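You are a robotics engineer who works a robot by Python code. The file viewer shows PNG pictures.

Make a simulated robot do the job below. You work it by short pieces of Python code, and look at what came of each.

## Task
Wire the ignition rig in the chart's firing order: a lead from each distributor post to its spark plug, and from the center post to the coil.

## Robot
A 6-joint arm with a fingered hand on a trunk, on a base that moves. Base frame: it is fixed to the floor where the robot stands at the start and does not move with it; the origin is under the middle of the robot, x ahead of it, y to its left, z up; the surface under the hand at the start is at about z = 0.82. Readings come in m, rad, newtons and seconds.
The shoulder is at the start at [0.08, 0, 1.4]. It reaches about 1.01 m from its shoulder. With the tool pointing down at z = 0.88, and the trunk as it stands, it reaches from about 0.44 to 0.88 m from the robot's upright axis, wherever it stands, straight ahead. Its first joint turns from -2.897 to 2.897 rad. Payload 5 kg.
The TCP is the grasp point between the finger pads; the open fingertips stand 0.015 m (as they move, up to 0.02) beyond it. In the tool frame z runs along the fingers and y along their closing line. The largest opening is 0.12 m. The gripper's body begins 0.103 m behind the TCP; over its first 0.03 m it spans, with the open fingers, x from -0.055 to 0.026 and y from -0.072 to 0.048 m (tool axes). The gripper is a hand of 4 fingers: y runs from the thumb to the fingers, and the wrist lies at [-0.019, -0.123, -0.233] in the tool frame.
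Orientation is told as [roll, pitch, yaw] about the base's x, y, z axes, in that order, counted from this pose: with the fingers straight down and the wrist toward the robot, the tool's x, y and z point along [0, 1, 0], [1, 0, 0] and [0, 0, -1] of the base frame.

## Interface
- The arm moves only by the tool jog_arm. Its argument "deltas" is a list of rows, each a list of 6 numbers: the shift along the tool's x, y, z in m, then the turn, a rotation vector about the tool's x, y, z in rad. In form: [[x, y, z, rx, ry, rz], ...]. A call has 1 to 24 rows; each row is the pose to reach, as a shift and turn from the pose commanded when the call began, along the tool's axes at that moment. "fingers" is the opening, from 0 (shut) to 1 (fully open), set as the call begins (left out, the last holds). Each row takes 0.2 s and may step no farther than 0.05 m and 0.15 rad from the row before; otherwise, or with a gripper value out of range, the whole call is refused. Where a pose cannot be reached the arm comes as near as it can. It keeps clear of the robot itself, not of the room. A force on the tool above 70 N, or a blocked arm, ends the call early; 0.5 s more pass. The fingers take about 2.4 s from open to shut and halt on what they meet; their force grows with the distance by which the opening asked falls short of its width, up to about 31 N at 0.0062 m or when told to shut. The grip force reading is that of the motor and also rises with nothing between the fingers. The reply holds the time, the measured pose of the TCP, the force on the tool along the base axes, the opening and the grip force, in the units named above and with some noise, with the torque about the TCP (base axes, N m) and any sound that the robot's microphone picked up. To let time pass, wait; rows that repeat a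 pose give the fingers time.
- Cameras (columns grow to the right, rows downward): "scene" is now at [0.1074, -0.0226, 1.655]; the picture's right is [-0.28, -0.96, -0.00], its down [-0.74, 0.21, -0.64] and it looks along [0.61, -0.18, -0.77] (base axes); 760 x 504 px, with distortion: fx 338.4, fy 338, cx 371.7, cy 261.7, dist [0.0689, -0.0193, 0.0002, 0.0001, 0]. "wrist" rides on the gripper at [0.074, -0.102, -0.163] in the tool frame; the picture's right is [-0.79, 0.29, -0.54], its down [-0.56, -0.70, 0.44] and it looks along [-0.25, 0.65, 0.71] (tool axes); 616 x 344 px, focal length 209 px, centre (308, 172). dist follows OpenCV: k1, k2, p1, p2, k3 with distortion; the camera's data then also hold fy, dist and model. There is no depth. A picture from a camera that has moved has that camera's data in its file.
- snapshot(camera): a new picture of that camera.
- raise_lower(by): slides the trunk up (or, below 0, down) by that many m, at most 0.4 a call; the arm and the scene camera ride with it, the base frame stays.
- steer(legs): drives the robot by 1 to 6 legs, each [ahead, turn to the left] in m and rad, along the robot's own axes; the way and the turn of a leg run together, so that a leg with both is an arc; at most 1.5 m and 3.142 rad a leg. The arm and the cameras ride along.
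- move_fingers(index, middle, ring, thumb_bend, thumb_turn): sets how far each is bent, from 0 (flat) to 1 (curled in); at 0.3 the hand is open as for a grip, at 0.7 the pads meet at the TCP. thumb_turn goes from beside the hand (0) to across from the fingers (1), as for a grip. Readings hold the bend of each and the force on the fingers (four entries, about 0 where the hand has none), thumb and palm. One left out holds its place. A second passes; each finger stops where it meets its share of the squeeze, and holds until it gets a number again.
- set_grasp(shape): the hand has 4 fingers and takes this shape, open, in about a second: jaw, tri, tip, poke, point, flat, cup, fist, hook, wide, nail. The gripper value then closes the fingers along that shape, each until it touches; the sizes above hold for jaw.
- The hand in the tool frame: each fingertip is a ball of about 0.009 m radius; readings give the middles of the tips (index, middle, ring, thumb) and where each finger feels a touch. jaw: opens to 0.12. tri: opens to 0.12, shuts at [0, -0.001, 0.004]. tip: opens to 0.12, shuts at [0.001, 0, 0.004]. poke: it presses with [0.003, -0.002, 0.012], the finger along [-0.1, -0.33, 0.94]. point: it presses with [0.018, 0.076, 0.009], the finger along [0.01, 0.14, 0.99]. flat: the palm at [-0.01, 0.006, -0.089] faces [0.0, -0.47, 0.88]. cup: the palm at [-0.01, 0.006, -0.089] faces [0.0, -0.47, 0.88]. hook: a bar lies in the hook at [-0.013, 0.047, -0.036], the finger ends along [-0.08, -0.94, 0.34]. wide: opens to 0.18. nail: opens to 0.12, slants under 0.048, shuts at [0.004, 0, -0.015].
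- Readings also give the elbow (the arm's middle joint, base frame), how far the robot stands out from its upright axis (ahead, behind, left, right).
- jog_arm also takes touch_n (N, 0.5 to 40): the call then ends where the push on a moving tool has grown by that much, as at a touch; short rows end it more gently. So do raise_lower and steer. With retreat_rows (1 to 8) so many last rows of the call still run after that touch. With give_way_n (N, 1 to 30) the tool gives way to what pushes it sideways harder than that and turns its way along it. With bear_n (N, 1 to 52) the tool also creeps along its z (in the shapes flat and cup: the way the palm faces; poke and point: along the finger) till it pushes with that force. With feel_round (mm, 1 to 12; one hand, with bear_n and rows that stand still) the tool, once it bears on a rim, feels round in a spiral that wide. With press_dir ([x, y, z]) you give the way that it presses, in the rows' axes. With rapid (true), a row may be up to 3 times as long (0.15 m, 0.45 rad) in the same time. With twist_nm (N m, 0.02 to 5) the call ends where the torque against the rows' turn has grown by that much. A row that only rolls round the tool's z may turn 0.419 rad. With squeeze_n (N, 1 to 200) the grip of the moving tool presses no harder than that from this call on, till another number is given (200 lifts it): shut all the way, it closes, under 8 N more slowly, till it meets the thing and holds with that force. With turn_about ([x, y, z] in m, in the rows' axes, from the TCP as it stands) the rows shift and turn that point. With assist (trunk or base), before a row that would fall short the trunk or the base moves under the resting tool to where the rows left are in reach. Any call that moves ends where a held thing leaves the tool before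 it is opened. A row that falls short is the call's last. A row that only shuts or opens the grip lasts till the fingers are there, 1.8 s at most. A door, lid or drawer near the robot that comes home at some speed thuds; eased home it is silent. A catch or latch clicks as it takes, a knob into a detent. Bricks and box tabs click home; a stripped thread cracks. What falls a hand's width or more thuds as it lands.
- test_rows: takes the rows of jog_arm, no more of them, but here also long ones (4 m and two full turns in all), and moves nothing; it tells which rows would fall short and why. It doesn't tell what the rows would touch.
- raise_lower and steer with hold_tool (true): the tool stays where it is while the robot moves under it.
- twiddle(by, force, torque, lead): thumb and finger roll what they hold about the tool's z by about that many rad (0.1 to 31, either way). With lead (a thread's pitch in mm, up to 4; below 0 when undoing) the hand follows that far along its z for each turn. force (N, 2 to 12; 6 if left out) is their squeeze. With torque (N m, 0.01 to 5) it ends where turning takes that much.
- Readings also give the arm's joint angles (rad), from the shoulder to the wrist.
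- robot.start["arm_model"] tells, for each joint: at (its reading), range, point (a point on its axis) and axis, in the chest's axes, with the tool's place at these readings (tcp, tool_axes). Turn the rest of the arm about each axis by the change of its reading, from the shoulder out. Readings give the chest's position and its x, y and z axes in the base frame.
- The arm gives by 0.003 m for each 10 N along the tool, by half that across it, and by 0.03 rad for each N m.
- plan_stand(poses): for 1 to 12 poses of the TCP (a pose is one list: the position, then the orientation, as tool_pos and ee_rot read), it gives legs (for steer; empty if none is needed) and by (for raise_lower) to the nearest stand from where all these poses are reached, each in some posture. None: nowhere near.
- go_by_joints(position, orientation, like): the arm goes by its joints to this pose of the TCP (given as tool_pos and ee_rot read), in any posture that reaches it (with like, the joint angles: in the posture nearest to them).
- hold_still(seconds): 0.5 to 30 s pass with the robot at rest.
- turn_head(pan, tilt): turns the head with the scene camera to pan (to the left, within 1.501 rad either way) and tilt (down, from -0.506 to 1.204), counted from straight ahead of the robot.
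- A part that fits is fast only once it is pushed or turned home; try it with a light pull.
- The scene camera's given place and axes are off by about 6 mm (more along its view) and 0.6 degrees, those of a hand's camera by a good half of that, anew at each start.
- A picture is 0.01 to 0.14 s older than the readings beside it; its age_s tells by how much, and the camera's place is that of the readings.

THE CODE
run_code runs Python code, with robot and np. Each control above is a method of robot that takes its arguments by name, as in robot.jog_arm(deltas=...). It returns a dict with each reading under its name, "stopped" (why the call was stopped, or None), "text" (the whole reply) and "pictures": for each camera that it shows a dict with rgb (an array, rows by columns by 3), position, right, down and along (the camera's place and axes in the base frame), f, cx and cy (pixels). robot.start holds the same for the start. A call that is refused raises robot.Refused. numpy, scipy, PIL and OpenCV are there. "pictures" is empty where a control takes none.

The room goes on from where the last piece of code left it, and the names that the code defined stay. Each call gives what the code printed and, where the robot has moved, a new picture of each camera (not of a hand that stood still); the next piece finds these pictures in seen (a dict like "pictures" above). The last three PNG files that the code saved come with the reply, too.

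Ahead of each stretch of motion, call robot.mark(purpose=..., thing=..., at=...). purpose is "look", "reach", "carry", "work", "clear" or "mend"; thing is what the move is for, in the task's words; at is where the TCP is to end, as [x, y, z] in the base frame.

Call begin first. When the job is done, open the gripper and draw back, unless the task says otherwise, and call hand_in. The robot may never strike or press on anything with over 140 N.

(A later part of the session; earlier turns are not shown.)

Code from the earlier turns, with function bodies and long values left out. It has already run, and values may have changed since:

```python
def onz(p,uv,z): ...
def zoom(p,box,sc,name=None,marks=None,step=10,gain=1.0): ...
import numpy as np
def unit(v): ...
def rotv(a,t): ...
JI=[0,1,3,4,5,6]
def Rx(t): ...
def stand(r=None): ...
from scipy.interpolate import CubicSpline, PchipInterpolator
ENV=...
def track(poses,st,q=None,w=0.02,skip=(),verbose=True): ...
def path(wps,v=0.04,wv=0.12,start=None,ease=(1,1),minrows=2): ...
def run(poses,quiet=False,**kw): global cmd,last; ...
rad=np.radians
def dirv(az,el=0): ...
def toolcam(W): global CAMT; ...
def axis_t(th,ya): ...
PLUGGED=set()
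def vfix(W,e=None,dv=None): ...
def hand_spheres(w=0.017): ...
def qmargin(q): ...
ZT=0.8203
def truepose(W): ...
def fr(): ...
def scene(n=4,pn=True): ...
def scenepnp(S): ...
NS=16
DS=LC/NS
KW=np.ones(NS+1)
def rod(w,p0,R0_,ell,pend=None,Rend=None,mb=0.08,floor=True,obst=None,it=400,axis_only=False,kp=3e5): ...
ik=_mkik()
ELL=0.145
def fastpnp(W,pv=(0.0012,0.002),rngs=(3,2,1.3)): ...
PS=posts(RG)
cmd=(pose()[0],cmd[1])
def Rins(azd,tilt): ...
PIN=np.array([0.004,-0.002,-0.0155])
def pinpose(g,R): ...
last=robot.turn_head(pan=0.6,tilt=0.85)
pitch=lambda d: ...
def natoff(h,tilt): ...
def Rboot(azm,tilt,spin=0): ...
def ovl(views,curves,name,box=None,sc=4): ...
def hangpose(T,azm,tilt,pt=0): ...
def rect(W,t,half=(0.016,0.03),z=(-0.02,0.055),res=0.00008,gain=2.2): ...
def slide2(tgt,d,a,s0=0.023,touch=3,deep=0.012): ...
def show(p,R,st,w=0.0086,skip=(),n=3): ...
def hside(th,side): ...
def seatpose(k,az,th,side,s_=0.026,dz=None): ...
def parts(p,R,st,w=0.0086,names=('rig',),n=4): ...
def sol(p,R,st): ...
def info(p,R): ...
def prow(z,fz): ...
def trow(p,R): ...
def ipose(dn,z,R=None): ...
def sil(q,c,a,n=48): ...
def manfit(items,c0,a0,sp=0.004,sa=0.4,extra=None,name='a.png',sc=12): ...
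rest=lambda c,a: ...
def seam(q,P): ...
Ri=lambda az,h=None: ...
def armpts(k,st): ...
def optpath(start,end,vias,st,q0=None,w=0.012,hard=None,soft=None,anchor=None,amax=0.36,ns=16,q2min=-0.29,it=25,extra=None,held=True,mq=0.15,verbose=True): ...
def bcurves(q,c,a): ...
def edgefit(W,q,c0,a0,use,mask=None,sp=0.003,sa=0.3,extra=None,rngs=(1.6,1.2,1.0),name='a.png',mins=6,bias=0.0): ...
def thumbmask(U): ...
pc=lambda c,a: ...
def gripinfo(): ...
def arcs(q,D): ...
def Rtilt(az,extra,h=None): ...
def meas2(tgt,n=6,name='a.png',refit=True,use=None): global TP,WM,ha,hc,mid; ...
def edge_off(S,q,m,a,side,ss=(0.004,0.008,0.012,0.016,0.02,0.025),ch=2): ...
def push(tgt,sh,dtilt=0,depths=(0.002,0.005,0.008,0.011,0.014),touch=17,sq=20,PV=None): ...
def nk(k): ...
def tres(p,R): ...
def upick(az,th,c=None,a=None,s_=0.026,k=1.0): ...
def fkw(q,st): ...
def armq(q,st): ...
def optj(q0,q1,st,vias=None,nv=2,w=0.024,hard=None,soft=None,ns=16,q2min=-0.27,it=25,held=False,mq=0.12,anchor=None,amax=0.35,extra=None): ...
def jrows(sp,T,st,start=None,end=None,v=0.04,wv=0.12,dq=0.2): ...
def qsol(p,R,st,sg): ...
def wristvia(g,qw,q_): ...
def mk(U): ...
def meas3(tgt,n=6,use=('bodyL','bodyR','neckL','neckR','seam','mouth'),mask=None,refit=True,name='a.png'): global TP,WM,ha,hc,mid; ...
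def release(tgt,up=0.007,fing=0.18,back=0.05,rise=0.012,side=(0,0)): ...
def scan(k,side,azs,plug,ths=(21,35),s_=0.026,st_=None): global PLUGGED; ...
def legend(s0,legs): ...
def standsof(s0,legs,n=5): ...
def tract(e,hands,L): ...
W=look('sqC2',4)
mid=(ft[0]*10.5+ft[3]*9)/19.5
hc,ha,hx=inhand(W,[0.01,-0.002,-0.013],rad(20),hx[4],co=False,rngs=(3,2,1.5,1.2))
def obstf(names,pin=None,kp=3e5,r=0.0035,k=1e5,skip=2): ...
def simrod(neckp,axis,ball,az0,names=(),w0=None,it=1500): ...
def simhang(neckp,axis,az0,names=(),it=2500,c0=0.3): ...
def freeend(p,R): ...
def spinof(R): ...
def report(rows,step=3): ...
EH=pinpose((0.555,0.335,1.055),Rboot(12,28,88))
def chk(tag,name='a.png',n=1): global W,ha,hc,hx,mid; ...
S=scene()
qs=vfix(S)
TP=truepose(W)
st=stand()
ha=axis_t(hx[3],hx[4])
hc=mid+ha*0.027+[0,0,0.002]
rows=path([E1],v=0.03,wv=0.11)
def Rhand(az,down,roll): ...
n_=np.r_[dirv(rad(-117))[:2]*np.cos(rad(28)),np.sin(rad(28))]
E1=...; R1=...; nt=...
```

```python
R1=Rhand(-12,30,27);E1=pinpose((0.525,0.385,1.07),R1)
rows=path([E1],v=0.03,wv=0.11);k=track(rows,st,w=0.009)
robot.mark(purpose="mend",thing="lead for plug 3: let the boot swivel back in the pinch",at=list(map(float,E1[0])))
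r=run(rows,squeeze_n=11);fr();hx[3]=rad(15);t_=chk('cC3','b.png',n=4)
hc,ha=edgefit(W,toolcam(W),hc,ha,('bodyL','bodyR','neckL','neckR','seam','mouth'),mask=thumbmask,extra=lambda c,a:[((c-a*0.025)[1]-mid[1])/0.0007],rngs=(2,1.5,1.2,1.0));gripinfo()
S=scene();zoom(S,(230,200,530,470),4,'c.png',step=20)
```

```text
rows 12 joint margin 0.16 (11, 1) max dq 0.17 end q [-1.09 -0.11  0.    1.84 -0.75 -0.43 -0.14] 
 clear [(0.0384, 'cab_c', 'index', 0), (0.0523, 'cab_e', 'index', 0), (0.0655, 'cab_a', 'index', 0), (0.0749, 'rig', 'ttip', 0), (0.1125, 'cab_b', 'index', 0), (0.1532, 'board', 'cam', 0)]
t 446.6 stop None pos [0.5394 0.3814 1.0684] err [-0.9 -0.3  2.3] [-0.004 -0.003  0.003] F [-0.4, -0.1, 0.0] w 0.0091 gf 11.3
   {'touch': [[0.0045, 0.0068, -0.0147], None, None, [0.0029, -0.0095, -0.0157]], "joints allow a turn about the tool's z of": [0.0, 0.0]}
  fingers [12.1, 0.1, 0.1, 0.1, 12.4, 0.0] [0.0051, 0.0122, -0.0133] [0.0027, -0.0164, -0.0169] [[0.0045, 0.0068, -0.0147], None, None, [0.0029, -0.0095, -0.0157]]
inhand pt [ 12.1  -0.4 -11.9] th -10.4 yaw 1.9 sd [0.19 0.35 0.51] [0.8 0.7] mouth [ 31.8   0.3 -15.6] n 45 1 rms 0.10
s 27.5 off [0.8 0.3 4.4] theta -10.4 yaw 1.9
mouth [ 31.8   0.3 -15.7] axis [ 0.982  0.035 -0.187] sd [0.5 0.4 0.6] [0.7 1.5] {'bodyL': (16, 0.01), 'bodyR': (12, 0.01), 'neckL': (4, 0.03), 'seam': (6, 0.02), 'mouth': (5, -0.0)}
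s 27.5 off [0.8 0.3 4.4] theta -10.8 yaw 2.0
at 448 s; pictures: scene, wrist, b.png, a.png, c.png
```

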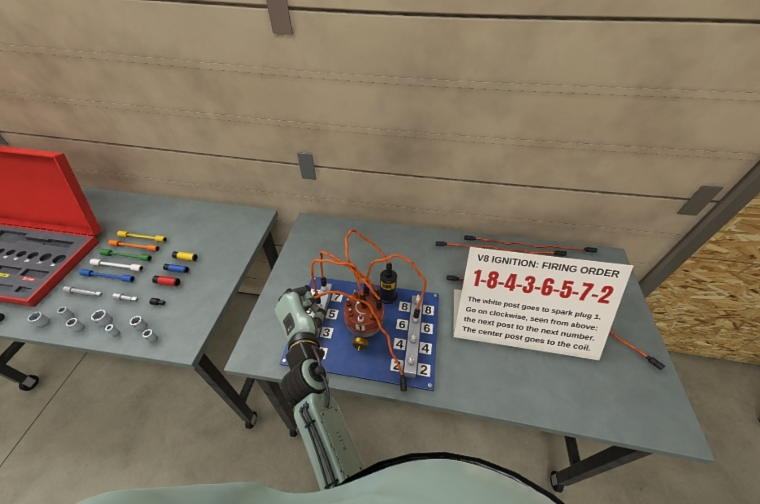

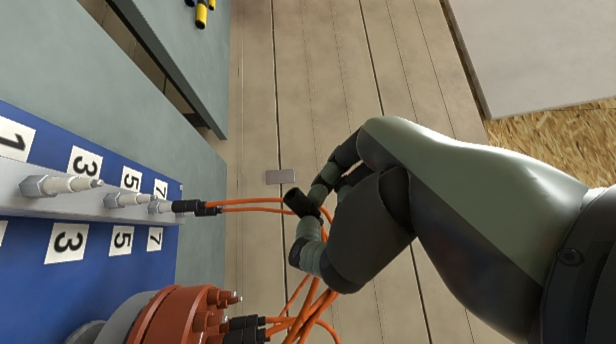

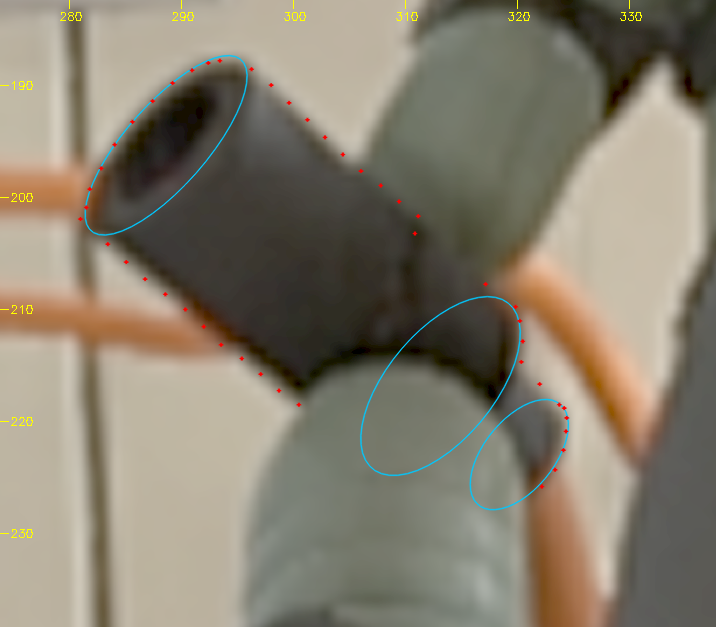

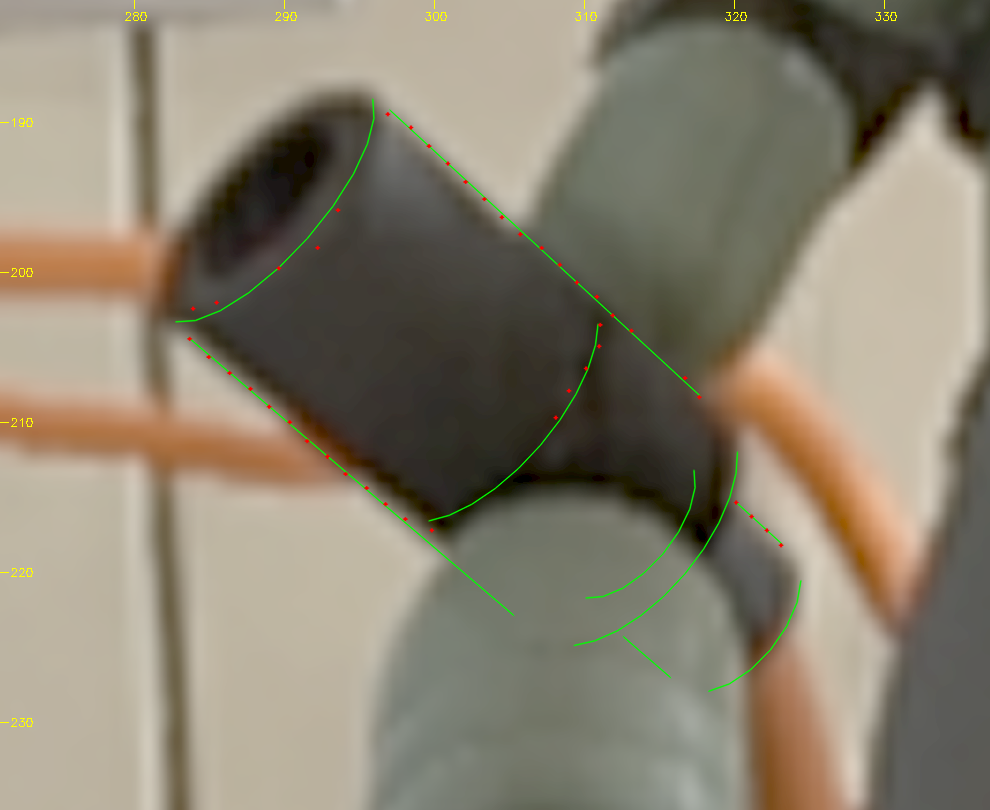

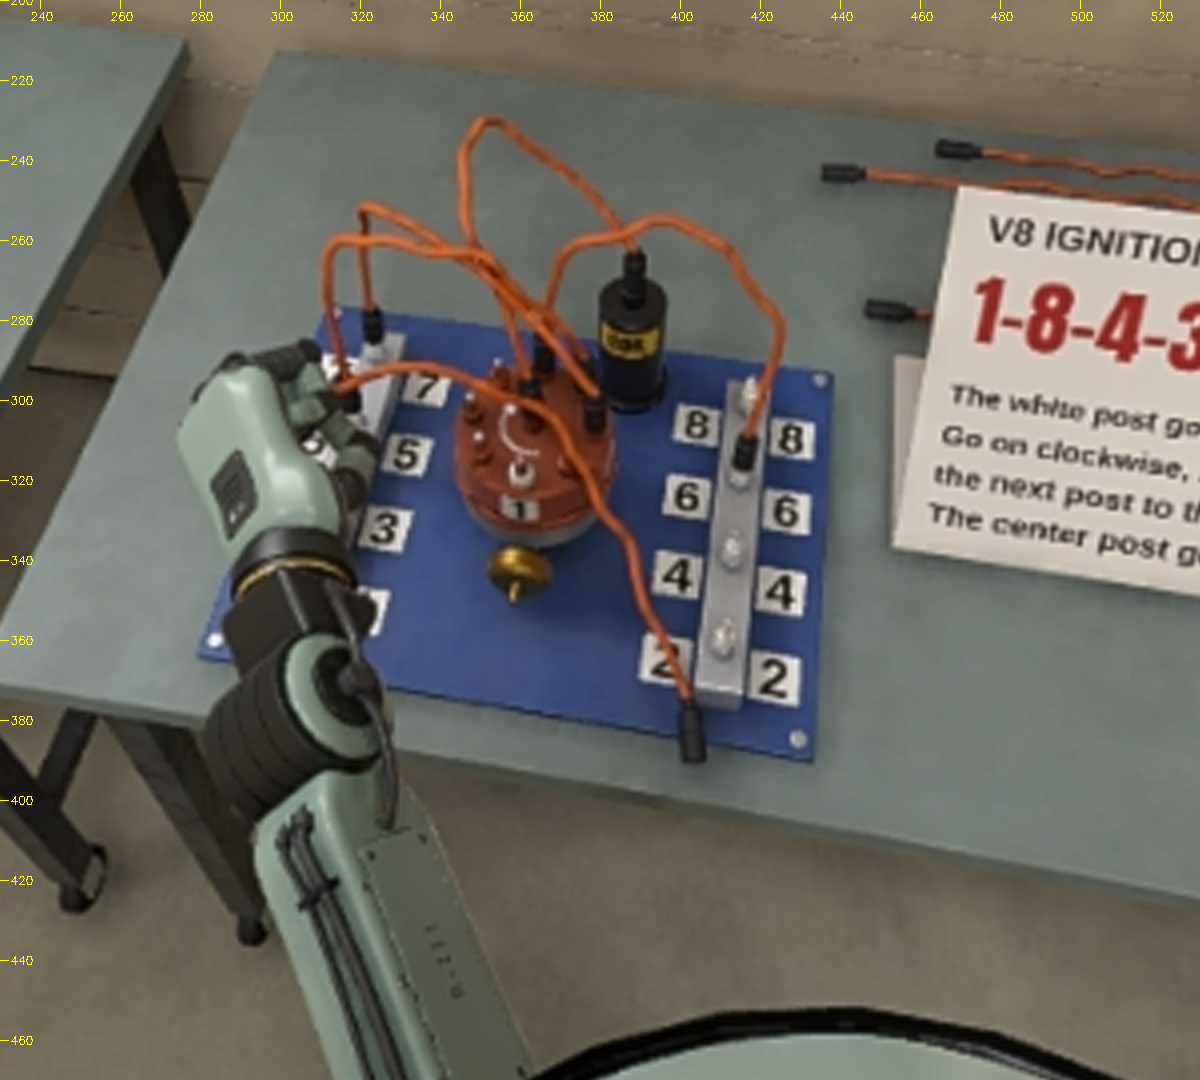

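```python
scenepnp(S);qs=vfix(S);print('mouth',onz(qs,(403,388),0.83),'neck@.85',onz(qs,(402.5,376),0.85),onz(qs,(402.5,376),0.835))
def moments(g,R,th,ball,yaw=0):
    a=R@axis_t(rad(th),rad(yaw));n0=np.array(g)-a*0.015;az0=np.degrees(np.arctan2(*(ball-n0)[1::-1])) if ball is not None else np.degrees(np.arctan2(-a[1],-a[0]))
    z_=-a;d=dirv(rad(az0),rad(-40));y_=unit(np.cross(z_,d));Rb=np.array([np.cross(y_,z_),y_,z_]).T
    w=np.zeros((len(KW),3));w[:6,1]=0.2;w[6:-1,1]=0.03
    w,P,Rs=rod(w,n0,Rb,ELL,floor=False,obst=obstf((),ball),it=1200,mb=0);M=Rb@(w[0]*KW[0])/DS
    F=(3e5*(P[-2]-ball)/(NS*DS/ELL**3)) if ball is not None else np.zeros(3)
    return -(M@R[:,1]),np.linalg.norm(M),F,P[:-1]
ballC=np.array([0.46,0.128,0.84])
print('end of carry',[np.round(moments((0.555,0.335,1.055),EH[1],th,np.array([0.409,0.122,0.829]))[:2],1) for th in(17,-2)])
print('now',np.round(moments((0.525,0.385,1.07),E1[1],-10,np.array([0.47,0.128,0.85]))[:2],1))
for g,az,dn,ro in(((0.50,0.40,1.02),0,30,27),((0.50,0.40,1.02),15,30,27),((0.50,0.42,1.02),15,25,40),((0.50,0.43,1.0),25,25,45),((0.50,0.43,1.0),35,20,55)):
    R1=Rhand(az,dn,ro);o=[moments(g,R1,th,ballC) for th in(-10,10,25)]
    print(g,az,dn,ro,[(round(x[0],1),round(x[1],1),np.round(x[2],2).tolist()) for x in o]);show(*pinpose(g,R1),st,w=0.009,n=2)
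R_=Rins(-70,15);print('at P3',[np.round(moments(PS['P3']+[0,0,0.03],R_,15,np.array(b))[:2],1) for b in([0.455,0.125,0.835],[0.41,0.122,0.829],[0.40,0.25,0.81])])
```

```text
mouth [0.4408 0.1188 0.83  ] neck@.85 [0.4665 0.1244 0.85  ] [0.4727 0.1242 0.835 ]
end of carry [array([-8.5, 18.3]), array([-8. , 13.4])]
now [-10.4  17. ]
(0.5, 0.4, 1.02) 0 30 27 [(np.float64(-9.2), np.float64(15.4), [0.09, -0.13, -0.32]), (np.float64(-6.7), np.float64(14.8), [0.03, -0.19, -0.34]), (np.float64(-3.1), np.float64(14.2), [-0.02, -0.21, -0.36])]
   [0.516 0.4   1.016] [-1.03 -0.16  1.74 -0.12 -0.17 -0.78] m0.11 | [-1.03 -0.16  1.74  3.03  0.17  2.36] m-0.16 [(0.1034, 'rig', 'thumb'), (0.1297, 'cab_c', 'index')]
(0.5, 0.4, 1.02) 15 30 27 [(np.float64(-7.4), np.float64(18.3), [0.21, 0.02, -0.19]), (np.float64(-4.5), np.float64(16.9), [0.09, -0.1, -0.23]), (np.float64(-1.2), np.float64(15.2), [0.01, -0.18, -0.31])]
   [0.515 0.404 1.016] [-0.84 -0.14  1.72  1.18 -0.47 -2.11] m0.13 | [-0.84 -0.14  1.72 -1.96  0.47  1.03] m0.13 [(0.0951, 'rig', 'thumb'), (0.1329, 'cab_c', 'itip')]
(0.5, 0.42, 1.02) 15 25 40 [(np.float64(-5.2), np.float64(15.8), [0.11, -0.08, -0.28]), (np.float64(-3.9), np.float64(13.9), [0.01, -0.21, -0.38]), (np.float64(-1.6), np.float64(12.1), [-0.04, -0.28, -0.46])]
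   [0.516 0.423 1.017] [-0.93 -0.13  1.59  2.05 -0.27 -2.83] m0.14 | [-0.93 -0.13  1.59 -1.09  0.27  0.31] m0.14 [(0.0916, 'rig', 'thumb'), (0.1313, 'cab_c', 'itip')]
(0.5, 0.43, 1.0) 25 25 45 [(np.float64(-3.4), np.float64(15.5), [0.13, -0.05, -0.29]), (np.float64(-3.5), np.float64(13.3), [0.0, -0.23, -0.41]), (np.float64(-2.7), np.float64(11.1), [-0.06, -0.33, -0.51])]
   [0.515 0.435 0.997] [-0.85 -0.08  1.45  2.04 -0.52 -2.78] m0.19 | [-0.85 -0.08  1.45 -1.1   0.52  0.36] m0.19 [(0.0669, 'rig', 'thumb'), (0.1296, 'table', 'cam')]
(0.5, 0.43, 1.0) 35 20 55 [(np.float64(-1.0), np.float64(15.1), [0.13, -0.06, -0.31]), (np.float64(-2.7), np.float64(12.5), [-0.02, -0.27, -0.44]), (np.float64(-3.5), np.float64(10.6), [-0.1, -0.38, -0.56])]
   [0.514 0.437 0.998] [-0.78 -0.01  1.27  2.21 -0.8  -2.84] m0.17 | [-0.78 -0.01  1.27 -0.93  0.8   0.31] m0.26 [(0.0601, 'rig', 'thumb'), (0.1086, 'table', 'cam')]
at P3 [array([-7.6, 20.1]), array([-8. , 27.7]), array([ 3.9, 24. ])]
at 448 s; pictures: none, as the robot has not moved
```

```python
for g,az,dn,ro in(((0.52,0.39,1.08),-12,0,27),((0.52,0.39,1.08),-12,-15,27),((0.52,0.39,1.08),-12,-30,27),((0.52,0.39,1.08),-30,-20,27),((0.52,0.39,1.08),10,-10,27),((0.52,0.39,1.08),10,-25,10),((0.52,0.39,1.08),10,10,10),((0.52,0.39,1.08),30,10,0)):
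    R1=Rhand(az,dn,ro);o=[moments(g,R1,th,ballC) for th in(-10,5,20,35)]
    print(g,az,dn,ro,[(float(round(x[0],1)),np.round(x[2],2).tolist()) for x in o]);show(*pinpose(g,R1),st,w=0.009,n=2)
```

```text
(0.52, 0.39, 1.08) -12 0 27 [(-2.1, [0.13, 0.23, 0.33]), (1.4, [0.02, 0.24, 0.32]), (4.7, [-0.08, 0.29, 0.3]), (7.3, [-0.16, 0.35, 0.26])]
   [0.535 0.387 1.084] [-1.14 -0.1   1.52 -2.49 -0.54  1.28] m0.17 | [-1.14 -0.1   1.52  0.65  0.54 -1.86] m0.17 [(0.1062, 'cab_c', 'itip'), (0.1122, 'rig', 'thumb')]
(0.52, 0.39, 1.08) -12 -15 27 [(3.9, [0.03, 0.25, 0.34]), (6.9, [-0.07, 0.24, 0.24]), (9.1, [-0.14, 0.25, 0.14]), (10.2, [-0.18, 0.26, 0.05])]
   [0.534 0.387 1.088] [-1.11 -0.03  1.28 -2.87 -0.84  1.5 ] m-0.01 | [-1.11 -0.03  1.28  0.27  0.84 -1.64] m0.24 [(0.0889, 'table', 'cam'), (0.097, 'board', 'cam')]
(0.52, 0.39, 1.08) -12 -30 27 [(9.3, [-0.06, 0.25, 0.27]), (10.8, [-0.13, 0.21, 0.1]), (11.5, [-0.16, 0.18, -0.03]), (11.3, [-0.17, 0.17, -0.13])]
   [0.531 0.388 1.092] [-1.04  0.1   0.95 -3.1  -1.2   1.54] m-0.24 | [-1.04  0.1   0.95  0.04  1.2  -1.6 ] m0.37 [(0.0549, 'board', 'cam'), (0.0592, 'table', 'cam')]
(0.52, 0.39, 1.08) -30 -20 27 [(1.0, [-0.04, 0.39, 0.48]), (4.6, [-0.14, 0.51, 0.5]), (7.6, [-0.22, 0.61, 0.46]), (9.7, [-0.26, 0.69, 0.37])]
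   [0.531 0.383 1.09 ] [-1.25  0.11  1.06 -2.54 -1.15  1.07] m0.33 | [-1.25  0.11  1.06  0.61  1.15 -2.08] m0.38 [(0.0775, 'table', 'cam'), (0.0806, 'rig', 'cam')]
(0.52, 0.39, 1.08) 10 -10 27 [(8.3, [0.17, 0.31, 0.45]), (9.6, [0.01, 0.13, 0.16]), (10.5, [-0.07, 0.02, -0.08]), (10.8, [-0.1, -0.03, -0.22])]
   [0.534 0.392 1.087] [-0.84 -0.07  1.38  2.63 -0.78  2.4 ] m0.20 | [-0.84 -0.07  1.38 -0.51  0.78 -0.74] m0.20 [(0.0894, 'rig', 'cam'), (0.0982, 'table', 'cam')]
(0.52, 0.39, 1.08) 10 -25 10 [(17.6, [0.05, 0.73, 0.99]), (17.8, [-0.1, 0.46, 0.51]), (16.7, [-0.15, 0.26, 0.13]), (14.9, [-0.15, 0.12, -0.12])]
   [0.532 0.393 1.09 ] [-0.82 -0.03  1.27  2.56 -0.91  2.04] m0.24 | [-0.82 -0.03  1.27 -0.58  0.91 -1.1 ] m0.24 [(0.0541, 'rig', 'cam'), (0.0831, 'board', 'cam')]
(0.52, 0.39, 1.08) 10 10 10 [(0.5, [0.7, 1.29, 1.72]), (8.8, [0.39, 1.08, 1.53]), (14.1, [0.12, 0.84, 1.16]), (16.5, [-0.07, 0.6, 0.73])]
   [0.536 0.394 1.082] [-0.83 -0.14  1.78  1.33 -0.42 -2.65] m0.13 | [-0.83 -0.14  1.78 -1.81  0.42  0.49] m0.13 [(0.1058, 'cab_c', 'ttip'), (0.109, 'cab_e', 'thumb')]
(0.52, 0.39, 1.08) 30 10 0 [(19.0, [1.06, 2.48, 3.19]), (28.3, [0.51, 1.81, 2.46]), (28.5, [0.14, 1.17, 1.57]), (24.8, [-0.05, 0.63, 0.78])]
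   [0.533 0.4   1.081] [-0.63 -0.02  1.72  1.32 -1.01 -2.79] m0.21 | [-0.63 -0.02  1.72 -1.82  1.01  0.35] m0.25 [(0.0908, 'cab_c', 'thumb'), (0.0957, 'cab_e', 'thumb')]
at 448 s; pictures: none, as the robot has not moved
```

```python
R1=Rhand(2,-11,27);E1=pinpose((0.52,0.385,1.068),R1);show(*E1,st,w=0.009)
print([(float(round(x[0],1)),np.round(x[2],2).tolist()) for x in [moments((0.52,0.385,1.068),R1,th,ballC) for th in(-10,5,20,35)]])
q0=np.array(last['joint angles']);q1=qsol(*E1,st,1);sp=PchipInterpolator([0,1],np.vstack([q0,q1]))
rows=jrows(sp,1,st,end=E1,v=0.03,wv=0.11,dq=0.17);k=track(rows,st,w=0.009);report(rows,4)
if k['margin']>0.05 and k['dq']<0.4:
    robot.mark(purpose="mend",thing="lead for plug 3: let the boot swivel back in the pinch",at=list(map(float,E1[0])))
    r=run(rows);fr();hx[3]=rad(5);t_=chk('cC4','b.png',n=4)
    hc,ha=edgefit(W,toolcam(W),hc,ha,('bodyL','bodyR','neckL','neckR','seam','mouth'),mask=thumbmask,extra=lambda c,a:[((c-a*0.025)[1]-mid[1])/0.0007],rngs=(2,1.5,1.2,1.0));gripinfo()
    S=scene();zoom(S,(230,200,530,470),4,'c.png',step=20)
```

```text
[0.534 0.385 1.075] [-0.93 -0.07  1.33  2.92 -0.77  2.07] m-0.06 | [-0.93 -0.07  1.33 -0.22  0.77 -1.07] m0.20 [(0.0854, 'table', 'cam'), (0.092, 'rig', 'cam'), (0.093, 'board', 'cam')]
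[(4.9, [0.05, 0.03, 0.03]), (7.4, [-0.04, -0.04, -0.12]), (9.3, [-0.09, -0.06, -0.22]), (10.3, [-0.11, -0.07, -0.29])]
rows 10 joint margin 0.17 (2, 1) max dq 0.44 end q [-0.93 -0.07  0.    1.33 -0.22  0.77 -1.07] 
 clear [(0.0854, 'table', 'cam', 9), (0.092, 'rig', 'cam', 9), (0.093, 'board', 'cam', 9), (0.1001, 'cab_c', 'index', 0), (0.1113, 'cab_a', 'thumb', 9), (0.1182, 'cab_e', 'thumb', 9)]
[0.526 0.39  1.067] boot azm 131 tilt 48 | fingers az -10 down 29 spin 34 free [0.649 0.247 0.72 ]
[0.526 0.427 1.049] boot azm 135 tilt 36 | fingers az 4 down 13 spin 49 free [0.665 0.289 0.725]
[0.521 0.392 1.066] boot azm 99 tilt 28 | fingers az 3 down -9 spin 89 free [0.552 0.195 0.754]
[0.52  0.385 1.068] boot azm 94 tilt 29 | fingers az 2 down -11 spin 93 free [0.535 0.186 0.756]
at 448 s; pictures: none, as the robot has not moved
```

```python
def bestj(sp,T,st,end,w=0.009,v=0.03,wv=0.11,dqs=(0.17,0.19,0.15,0.21,0.14,0.23,0.13)):
    best=None
    for dq in dqs:
        rows=jrows(sp,T,st,end=end,v=v,wv=wv*dq/0.17 if wv*dq/0.17<0.14 else 0.14,dq=dq);k=track(rows,st,w=w,verbose=False)
        if k and (best is None or k['dq']<best[0]): best=(k['dq'],rows)
        if k and k['dq']<0.26: break
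    return best[1],track(best[1],st,w=w)
rows,k=bestj(sp,1,st,E1);print(np.round(k['qs'],2)[:,4:].tolist())
if k['margin']>0.05 and k['dq']<0.33:
    robot.mark(purpose="mend",thing="lead for plug 3: let the boot swivel back in the pinch",at=list(map(float,E1[0])))
    r=run(rows);fr();print(last['joint angles']);hx[3]=rad(5);t_=chk('cC4','b.png',n=4)
    hc,ha=edgefit(W,toolcam(W),hc,ha,('bodyL','bodyR','neckL','neckR','seam','mouth'),mask=thumbmask,extra=lambda c,a:[((c-a*0.025)[1]-mid[1])/0.0007],rngs=(2,1.5,1.2,1.0));gripinfo()
    S=scene();zoom(S,(230,200,530,470),4,'c.png',step=20)
```

```text
rows 9 joint margin 0.17 (2, 1) max dq 0.18 end q [-0.93 -0.07  0.    1.33 -0.22  0.77 -1.07] 
 clear [(0.0854, 'table', 'cam', 8), (0.092, 'rig', 'cam', 8), (0.093, 'board', 'cam', 8), (0.1003, 'cab_c', 'index', 0), (0.1113, 'cab_a', 'thumb', 8), (0.1182, 'cab_e', 'thumb', 8)]
[[-0.73, -0.38, -0.18], [-0.68, -0.27, -0.27], [-0.62, -0.11, -0.39], [-0.52, 0.07, -0.54], [-0.45, 0.25, -0.68], [-0.37, 0.43, -0.81], [-0.29, 0.6, -0.94], [-0.25, 0.71, -1.03], [-0.22, 0.77, -1.07]]
t 450.5 stop None pos [0.5331 0.3841 1.0747] err [-1.3 -1.4 -0.6] [ 0.005 -0.001  0.004] F [0.3, 0.0, -0.6] w 0.009 gf 11.2
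   {'touch': [[0.0057, 0.0074, -0.0154], None, None, [0.0028, -0.0102, -0.0153]], "joints allow a turn about the tool's z of": [1.222, -0.698]}
  fingers [11.6, 0.0, 0.0, 0.0, 12.9, 0.0] [0.0051, 0.0122, -0.0133] [0.0027, -0.0164, -0.0169] [[0.0057, 0.0074, -0.0154], None, None, [0.0028, -0.0102, -0.0153]]
[-0.929, -0.072, 0.0, 1.328, -0.227, 0.77, -1.061]
inhand pt [ 12.6  -0.  -12.5] th -21.5 yaw 3.7 sd [0.21 0.36 0.5 ] [0.9 1. ] mouth [ 31.2   1.3 -19.8] n 36 7 rms 0.17
s 27.2 off [2.  0.5 5.1] theta -21.5 yaw 3.7
mouth [ 28.9   5.4 -13.8] axis [ 0.952  0.207 -0.226] sd [0.6 0.6 0.9] [1.1 1.8] {'bodyL': (17, 0.14), 'bodyR': (13, 0.12), 'neckL': (3, 0.04), 'seam': (9, 0.07), 'mouth': (3, -0.32)}
s 24.8 off [1.3 1.3 6.8] theta -13.4 yaw 11.9
at 452 s; pictures: scene, wrist, b.png, a.png, c.png
```

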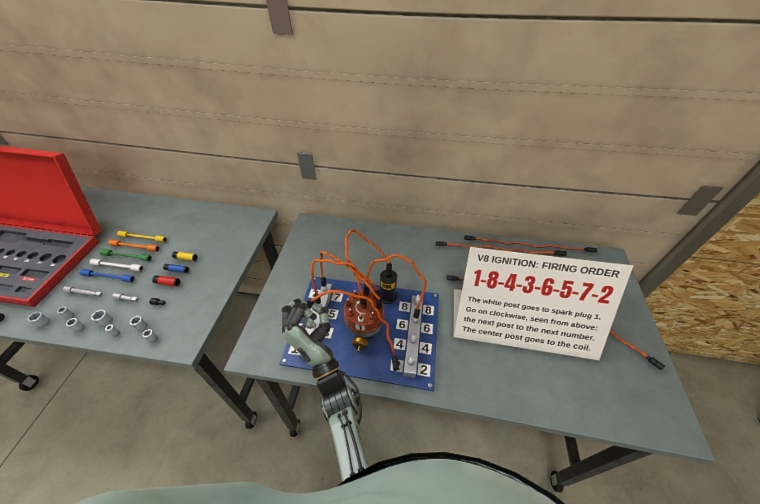

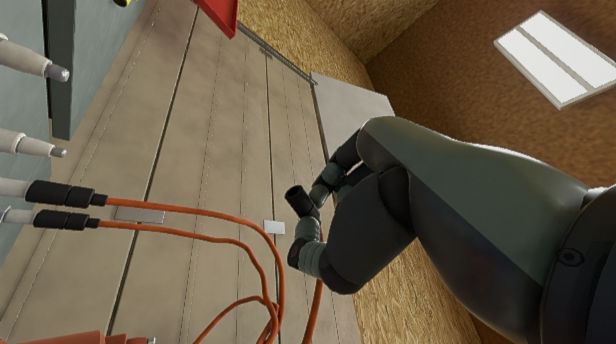

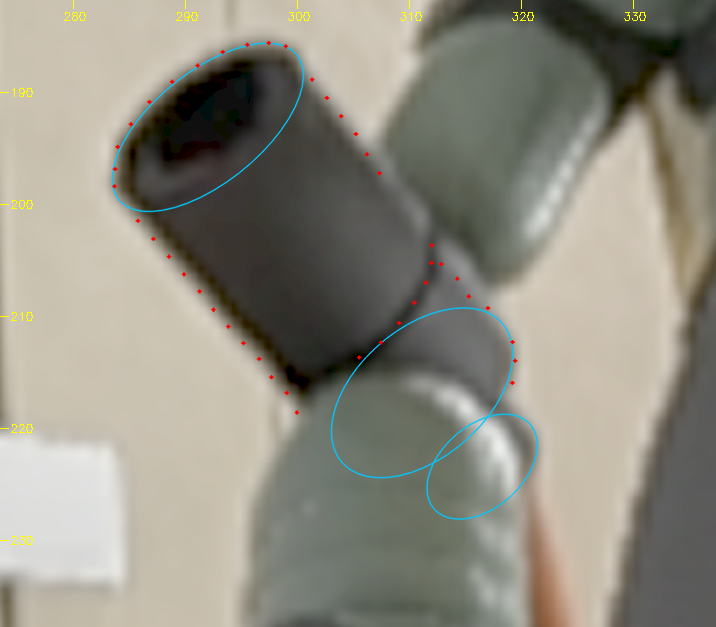

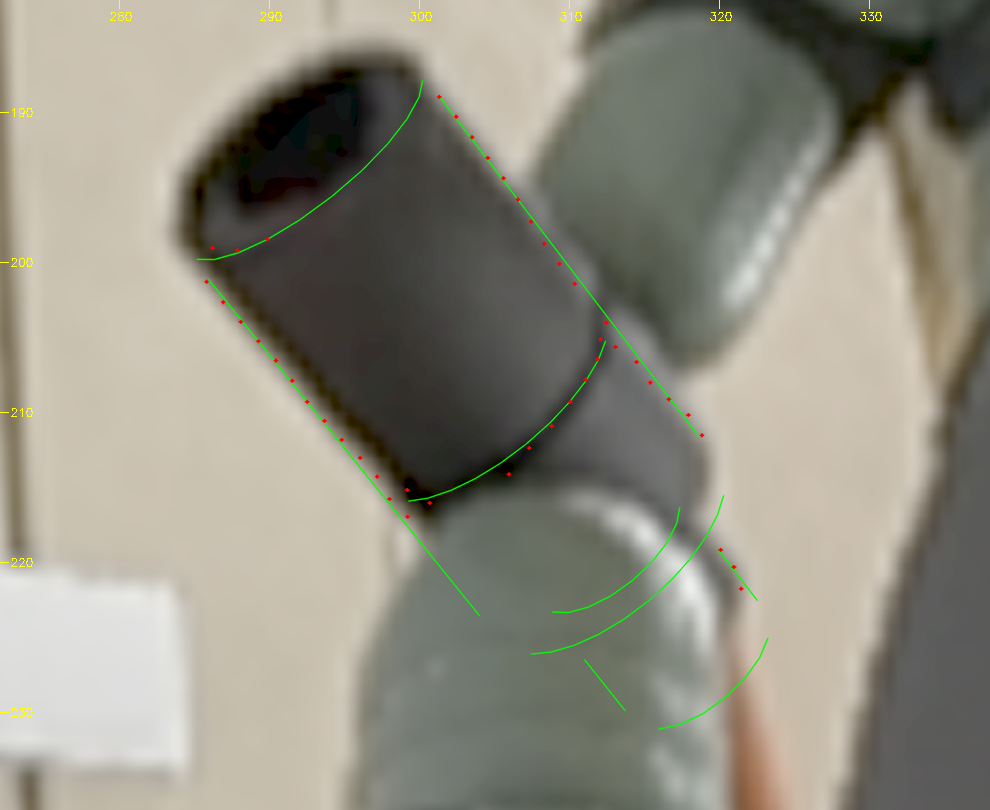

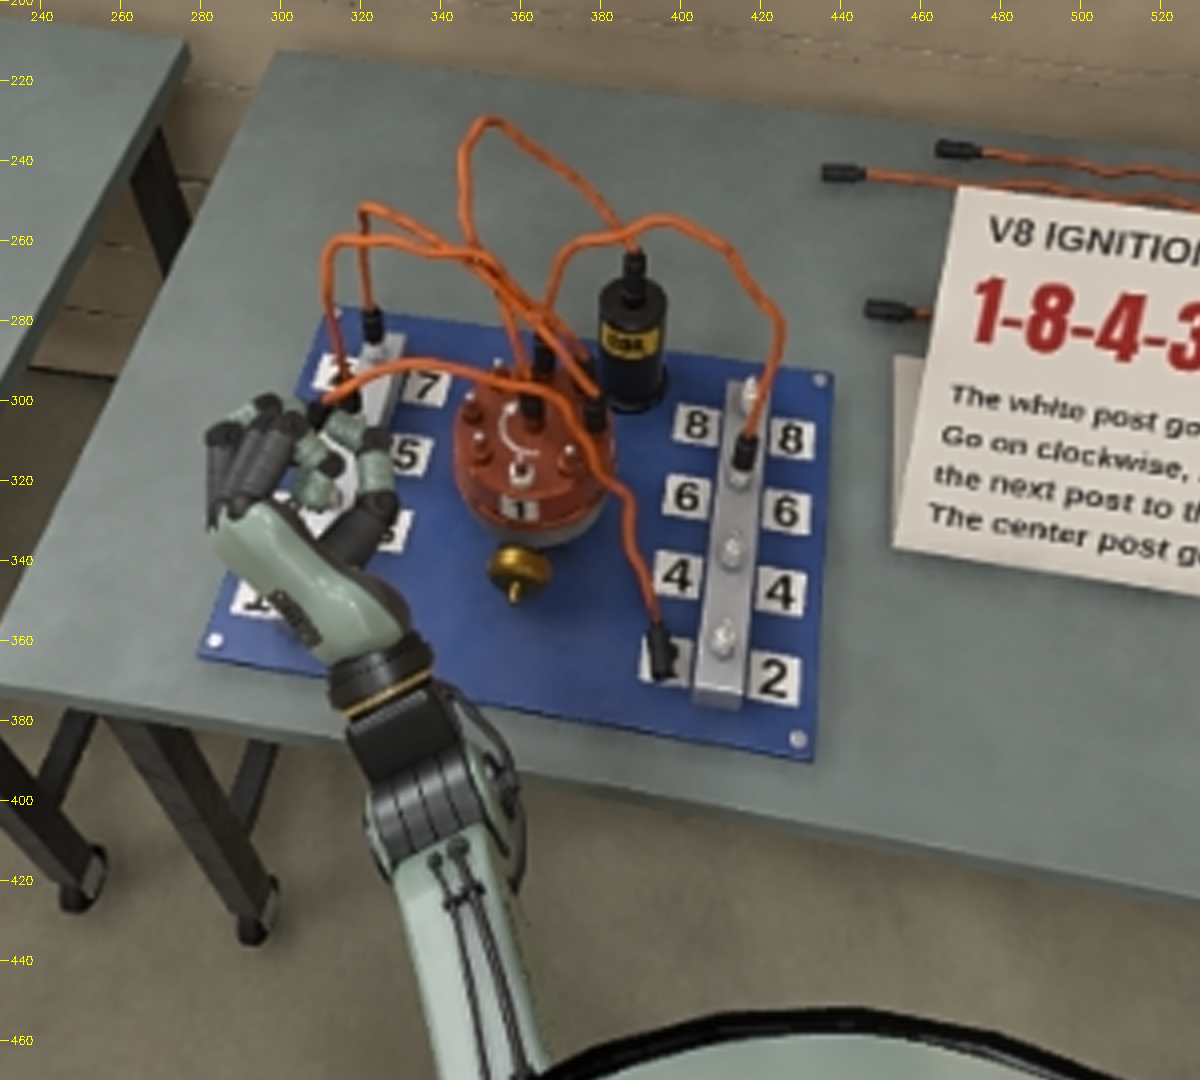

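```python
st=stand();stS=(st[0],st[1],st[2],1.555)
def scan2(k,plug,azs=range(-120,121,10),ths=(21,),st_=None,s_=0.026):
    old=set(PLUGGED);PLUGGED.update(plug);st_=st_ or stS
    for side in(-1,1):
      for th in ths:
        o=[]
        for az in azs:
            p,R_=seatpose(k,az,th,side,s_);S_,N=hand_spheres(0.0086);P=p+S_[:,:3]@R_.T
            dr=(ENV['rig'](P)-S_[:,3]).min();kk=ik(p,R_,st_,False);m=max([qmargin(x[0]) for x in kk]) if kk else -9
            cb=min(float((ENV[n](P)-S_[:,3]).min()) for n in ENV if n.startswith('cab_') or n=='chart')
            if dr>-0.001: o.append('%d:%d/%d%s'%(az,dr*1000,cb*1000,'' if m>0.05 else '*'))
        print(k,'side',side,'th',th,' '.join(o))
    PLUGGED.clear();PLUGGED.update(old)
scan2('P3',[],ths=(21,35,50))
scan2('P2',['P3','S3'],ths=(21,35))
scan2('P1',['P3','S3','P2','S4'],ths=(21,35))
scan2('P7',['P3','S3','P2','S4','P1','S8'],ths=(21,35))
scan2('P0',['P3','S3','P2','S4','P1','S8','P7','S2'],ths=(21,35))
scan2('S4',['P3','S3','P2'],ths=(21,35))
scan2('S8',['P3','S3','P2','S4','P1'],ths=(21,35))
scan2('S2',['P3','S3','P2','S4','P1','S8','P7'],ths=(21,))
scan2('S1',['P3','S3','P2','S4','P1','S8','P7','S2','P0'],ths=(21,))
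```

```text
P3 side -1 th 21 -120:6/-28* -110:6/-26* -100:6/-12* -90:6/-7* -80:6/-5 -70:6/-1 -60:2/6
P3 side -1 th 35 -120:7/-33* -110:7/-19* -100:7/-14* -90:7/-7 -80:7/-6 -70:7/-1 -60:1/-1 70:0/-36* 80:4/-12* 90:0/-19*
P3 side -1 th 50 -120:7/-31* -110:7/-18 -100:7/-10 -90:7/-8 -80:7/-6 -70:6/-4 -60:0/-2 70:2/-34* 80:7/-24* 90:3/-19*
P3 side 1 th 21 -120:6/-9* -110:6/-20* -100:6/-28* -90:1/-6*
P3 side 1 th 35 -120:6/-11* -110:6/-20* -100:6/-15* -90:6/-5* -80:5/-11* -70:4/-29* -60:3/-22*
P3 side 1 th 50 -120:7/-17* -110:7/-17* -100:7/-17* -90:7/-18* -80:7/-10* -70:7/-24* -60:2/-30*
P2 side -1 th 21 -90:2/8* -80:6/16 -70:6/25 -60:6/34 -50:6/31 -40:6/26 -30:6/22 -20:6/16 -10:0/10
P2 side -1 th 35 -90:2/2 -80:7/6 -70:7/11 -60:7/18 -50:7/25 -40:7/25 -30:7/19 -20:4/13 120:2/-23*
P2 side 1 th 21 -90:2/-21* -80:6/-16* -70:6/0* -60:6/20* -50:4/31* -40:0/27*
P2 side 1 th 35 -90:1/-20* -80:6/-24* -70:6/-7* -60:6/12* -50:6/28* -40:6/25* -30:4/20* -20:4/15 -10:0/9
P1 side -1 th 21 -50:0/40 -40:5/39 -30:6/37 -20:6/35 -10:6/32 0:6/29 10:6/24 20:6/19 30:2/13
P1 side -1 th 35 -50:0/33 -40:5/35 -30:7/35 -20:7/34 -10:7/31 0:7/27 10:7/22 20:7/16 30:1/10
P1 side 1 th 21 -50:0/40* -40:4/39* -30:6/37* -20:6/35 -10:6/32 0:1/29
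P1 side 1 th 35 -50:0/34* -40:4/38* -30:6/36 -20:6/34 -10:6/31 0:6/27 10:5/22 20:4/17 30:3/12
P7 side -1 th 21 -10:3/27 0:5/27 10:5/25 20:5/23 30:6/20 40:4/17 50:0/12
P7 side -1 th 35 -90:0/-13 -10:2/21 0:7/26 10:7/24 20:7/22 30:7/18 40:4/15 50:0/10
P7 side 1 th 21 -20:1/19 -10:5/25 0:5/27 10:5/25 20:5/23 30:6/20 40:4/16 50:0/13
P7 side 1 th 35 -20:2/17 -10:6/23 0:6/26 10:6/24 20:6/22 30:6/19 40:4/15 50:0/11
P0 side -1 th 21 0:2/40
P0 side -1 th 35 0:1/39 70:0/-1
P0 side 1 th 21 0:2/40
P0 side 1 th 35 -70:0/-1* 0:1/39
S4 side -1 th 21 -80:0/29 -70:4/36 -60:4/41 -50:4/47 -40:4/52 -30:4/56 -20:4/58 -10:4/60 0:4/62 10:4/60 20:4/57 30:4/55 40:4/50 50:4/43* 60:4/37* 70:4/28* 80:4/-2* 90:4/-21* 100:4/-44* 110:4/-47*
S4 side -1 th 35 -100:3/7 -90:4/17 -80:4/26 -70:4/34 -60:4/40 -50:4/45 -40:4/50 -30:4/55 -20:4/58 -10:4/60 0:4/61 10:4/59 20:4/57 30:4/54 40:4/48 50:4/42* 60:4/35* 70:4/29* 80:4/18* 90:4/-9* 100:4/-24* 110:4/-35* 120:0/-14*
S4 side 1 th 21 -10:1/60 0:3/61 10:3/59 20:3/57 30:3/54 40:3/50 50:3/45 60:3/39 70:3/33 80:3/26 90:3/17 100:3/7*
S4 side 1 th 35 -20:0/57 -10:4/60 0:4/61 10:4/59 20:4/56 30:4/53 40:4/49 50:4/43 60:4/38 70:4/31 80:4/23 90:4/13 100:3/4 120:0/0*
S8 side -1 th 21 80:4/-20* 90:4/-1* 100:4/17* 110:4/26* 120:4/30*
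S8 side -1 th 35 -60:0/0 -50:0/-4 -30:0/-17 -20:1/-21 -10:4/-12 0:4/-13 10:4/-19 20:4/-20* 30:4/-17* 40:0/-17* 80:4/-28* 90:4/-9* 100:4/10* 110:4/20* 120:4/24*
S8 side 1 th 21 70:3/2* 80:3/-9* 90:3/-16* 100:3/-26* 110:3/-40* 120:3/-55*
S8 side 1 th 35 10:1/-6 20:0/-15 30:3/-23 40:0/-14 50:0/-6 60:0/0 70:4/5 80:4/-1* 90:4/-12* 100:4/-20* 110:4/-29* 120:4/-42*
S2 side -1 th 21 -100:4/72 -90:4/78 -80:4/85 -70:4/92 -60:4/100 -50:4/110* -40:4/117* -30:4/123* -20:4/126* -10:4/128 0:4/130 10:4/128 20:4/126 30:4/120 40:4/114 50:4/107 60:4/101* 70:4/89* 80:4/58* 90:4/30* 100:4/5* 110:4/-16*
S2 side 1 th 21 -60:3/49* -50:3/78* -40:3/105 -30:3/121 -20:3/126 -10:3/129 0:3/130 10:3/128 20:3/125* 30:3/121* 40:3/116* 50:3/110 60:3/103 70:3/93 80:3/84 90:3/77 100:3/71
S1 side -1 th 21 -100:4/72* -90:4/78* -80:4/86* -70:4/96* -60:4/105 -50:4/112 -40:4/117 -30:4/123 -20:4/126 -10:4/128 0:4/130 10:4/128 20:4/126 30:4/120 40:4/114 50:4/86
S1 side 1 th 21 -110:3/45* -100:3/69* -90:3/85* -80:3/91* -70:3/95* -60:3/101* -50:3/107* -40:3/114* -30:3/121* -20:3/126* -10:3/129* 0:3/130* 10:3/128 20:3/125 30:3/121 40:3/116 50:3/110 60:3/103 70:3/93 80:3/84 90:3/77 100:3/71
at 452 s; pictures: none, as the robot has not moved
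```

```python
hx[3]=rad(-20);hx[4]=rad(4);ha=axis_t(hx[3],hx[4]);hc=mid+ha*0.027+[0,0,0.003]
print(last['joint angles'])
for g,az,dn,ro in[((0.50,0.36,1.16),-8,-8,60),((0.48,0.27,1.29),-15,-5,105),((0.50,0.27,1.29),-25,-5,105),((0.49,0.07,1.33),-15,0,150),((0.52,0.07,1.33),-15,-15,150),((0.50,-0.08,1.27),-15,0,195),((0.50,-0.08,1.27),-30,0,195),((0.51,-0.28,1.10),-10,15,235),((0.51,-0.28,1.10),-30,15,235),((0.51,-0.48,0.87),10,35,265),((0.51,-0.48,0.87),-10,35,265),((0.51,-0.48,0.87),-30,25,265),((0.51,-0.48,0.87),-10,10,265)]:
    p,R=pinpose(g,Rhand(az,dn,ro));print(az,dn,ro,info(p,R),np.round(freeend(p,R),2));show(p,R,st,w=0.009,n=2)
```

```text
[-0.929, -0.072, 0.0, 1.328, -0.227, 0.77, -1.061]
-8 -8 60 boot azm 100 tilt 63 | fingers az -8 down -8 [0.53 0.19 0.79]
   [0.514 0.355 1.166] [-1.11 -0.1   1.5  -2.74 -0.94  1.94] m0.12 | [-1.11 -0.1   1.5   0.4   0.94 -1.21] m0.17 [(0.1217, 'cab_c', 'thumb'), (0.1222, 'cab_e', 'thumb')]
-15 -5 105 boot azm 97 tilt 106 | fingers az -15 down -5 [0.5  0.14 0.86]
   [0.494 0.262 1.292] [-1.17 -0.11  1.83 -2.27 -1.19  2.04] m0.16 | [-1.17 -0.11  1.83  0.87  1.19 -1.1 ] m0.16 [(0.1857, 'cab_e', 'thumb'), (0.192, 'cab_c', 'thumb')]
-25 -5 105 boot azm 87 tilt 106 | fingers az -25 down -5 [0.49 0.14 0.86]
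   [0.512 0.26  1.292] [-1.18  0.01  1.71 -2.26 -1.33  1.92] m0.28 | [-1.18  0.01  1.71  0.88  1.33 -1.22] m0.28 [(0.1704, 'cab_e', 'thumb'), (0.1762, 'cab_c', 'thumb')]
-15 0 150 boot azm 115 tilt 148 | fingers az -15 down 0 [0.52 0.02 0.86]
   [0.504 0.062 1.328] [-0.82 -0.17  2.19 -1.72 -1.14  2.34] m0.10 | [-0.82 -0.17  2.19  1.43  1.14 -0.8 ] m0.10 [(0.2455, 'cab_b', 'thumb'), (0.2842, 'cab_e', 'thumb')]
-15 -15 150 boot azm 128 tilt 137 | fingers az -15 down -15 [0.57 0.01 0.87]
   [0.534 0.062 1.332] [-0.74 -0.08  1.94 -2.02 -1.12  2.78] m0.19 | [-0.74 -0.08  1.94  1.12  1.12 -0.36] m0.19 [(0.2215, 'cab_b', 'thumb'), (0.2239, 'cab_e', 'fore')]
-15 0 195 boot azm -153 tilt 153 | fingers az -15 down -0 [ 0.55 -0.05  0.8 ]
   [ 0.515 -0.085  1.266] [-0.4  -0.15  2.27 -1.01 -1.08  2.6 ] m0.12 | [-0.4  -0.15  2.27  2.13  1.08 -0.54] m0.12 [(0.2829, 'cab_b', 'thumb'), (0.3226, 'chart', 'ttip')]
-30 0 195 boot azm -168 tilt 153 | fingers az -30 down -0 [ 0.55 -0.07  0.8 ]
   [ 0.513 -0.089  1.266] [-0.52 -0.02  2.14 -1.26 -1.37  2.75] m0.25 | [-0.52 -0.02  2.14  1.88  1.37 -0.39] m0.25 [(0.2705, 'cab_b', 'wrist'), (0.2771, 'cab_e', 'wrist')]
-10 15 235 boot azm -114 tilt 124 | fingers az -10 down 15 [ 0.55 -0.19  0.65]
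   [ 0.524 -0.28   1.092] [ 0.28  0.09  1.88  0.04 -1.15  2.23] m0.36 | [ 0.28  0.09  1.88 -3.1   1.15 -0.91] m-0.24 [(0.2293, 'chart', 'itip'), (0.2305, 'table', 'curl')]
-30 15 235 boot azm -134 tilt 124 | fingers az -30 down 15 [ 0.58 -0.21  0.65]
   [ 0.523 -0.285  1.092] [ 0.11  0.12  1.84 -0.36 -1.22  2.74] m0.26 | [ 0.11  0.12  1.84  2.78  1.22 -0.4 ] m0.08 [(0.2303, 'chart', 'ttip'), (0.2305, 'table', 'curl')]
10 35 265 boot azm -96 tilt 102 | fingers az 10 down 35 [ 0.52 -0.35  0.44]
  no ik
-10 35 265 boot azm -116 tilt 102 | fingers az -10 down 35 [ 0.57 -0.36  0.44]
  no ik
-30 25 265 boot azm -138 tilt 99 | fingers az -30 down 25 [ 0.61 -0.39  0.45]
  no ik
-10 10 265 boot azm -120 tilt 94 | fingers az -10 down 10 [ 0.58 -0.35  0.45]
  no ik
at 452 s; pictures: none, as the robot has not moved
```

```python
res=[]
for gy in(-0.38,-0.41):
  for gx in(0.46,0.50):
    for az in(-60,-45,-30,-15,0):
        for dn in(10,25,40,55):
            for ro in(200,220,240,260,280,300):
                R=Rhand(az,dn,ro);S_,N=hand_spheres(0.02);low=((S_[:,:3]-PIN)@R.T)[:,2]-S_[:,3];h=max(-low.min()+0.006,0.015)
                p,R=pinpose((gx,gy,ZT+h),R);a=R@ha;ang=np.degrees(np.arccos(a@unit([0,-1,0.25])))
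                for x in ik(p,R,st,False):
                    if qmargin(x[0])>0.08 and ang<60: res.append((round(h+ang*0.0008,3),round(h,3),int(ang),(gx,gy),az,dn,ro,np.round(x[0][JI],2).tolist()))
res.sort()
for sg in(1,-1):
    for r_ in [r_ for r_ in res if np.sign(r_[-1][4])==sg][:8]: print(r_)
```

```text
(np.float64(0.046), np.float64(0.024), 27, (0.46, -0.41), -30, 55, 220, [0.32, 0.66, 0.44, 2.58, 0.91, -0.64])
(np.float64(0.046), np.float64(0.024), 27, (0.46, -0.38), -30, 55, 220, [0.28, 0.54, 0.67, 2.62, 1.02, -0.67])
(np.float64(0.048), np.float64(0.019), 36, (0.46, -0.38), -45, 55, 200, [0.21, 0.62, 0.41, 2.32, 0.96, -0.42])
(np.float64(0.048), np.float64(0.024), 30, (0.46, -0.41), -15, 55, 220, [0.37, 0.54, 0.66, 2.7, 0.86, -1.03])
(np.float64(0.048), np.float64(0.024), 30, (0.46, -0.38), -15, 55, 220, [0.33, 0.45, 0.82, 2.71, 0.94, -1.02])
(np.float64(0.048), np.float64(0.024), 30, (0.5, -0.38), -15, 55, 220, [0.28, 0.59, 0.58, 2.66, 0.87, -0.91])
(np.float64(0.052), np.float64(0.019), 40, (0.46, -0.41), -30, 55, 200, [0.3, 0.54, 0.57, 2.38, 0.79, -0.78])
(np.float64(0.052), np.float64(0.019), 40, (0.46, -0.38), -30, 55, 200, [0.26, 0.44, 0.74, 2.41, 0.87, -0.81])
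(np.float64(0.039), np.float64(0.031), 8, (0.46, -0.38), 0, 55, 260, [0.41, 0.69, 0.51, -0.1, -1.14, 2.2])
(np.float64(0.043), np.float64(0.029), 17, (0.46, -0.41), -15, 55, 240, [0.38, 0.69, 0.46, -0.29, -0.98, 2.3])
(np.float64(0.043), np.float64(0.029), 17, (0.46, -0.38), -15, 55, 240, [0.35, 0.56, 0.7, -0.28, -1.1, 2.3])
(np.float64(0.044), np.float64(0.029), 18, (0.46, -0.41), 0, 55, 240, [0.42, 0.63, 0.57, -0.21, -0.96, 1.96])
(np.float64(0.044), np.float64(0.029), 18, (0.46, -0.38), 0, 55, 240, [0.39, 0.52, 0.77, -0.21, -1.06, 1.97])
(np.float64(0.044), np.float64(0.029), 18, (0.5, -0.38), 0, 55, 240, [0.34, 0.67, 0.5, -0.24, -0.94, 2.06])
(np.float64(0.046), np.float64(0.024), 27, (0.46, -0.41), -30, 55, 220, [0.32, 0.66, 0.44, -0.56, -0.91, 2.5])
(np.float64(0.046), np.float64(0.024), 27, (0.46, -0.38), -30, 55, 220, [0.28, 0.54, 0.67, -0.52, -1.02, 2.47])
at 452 s; pictures: none, as the robot has not moved
```

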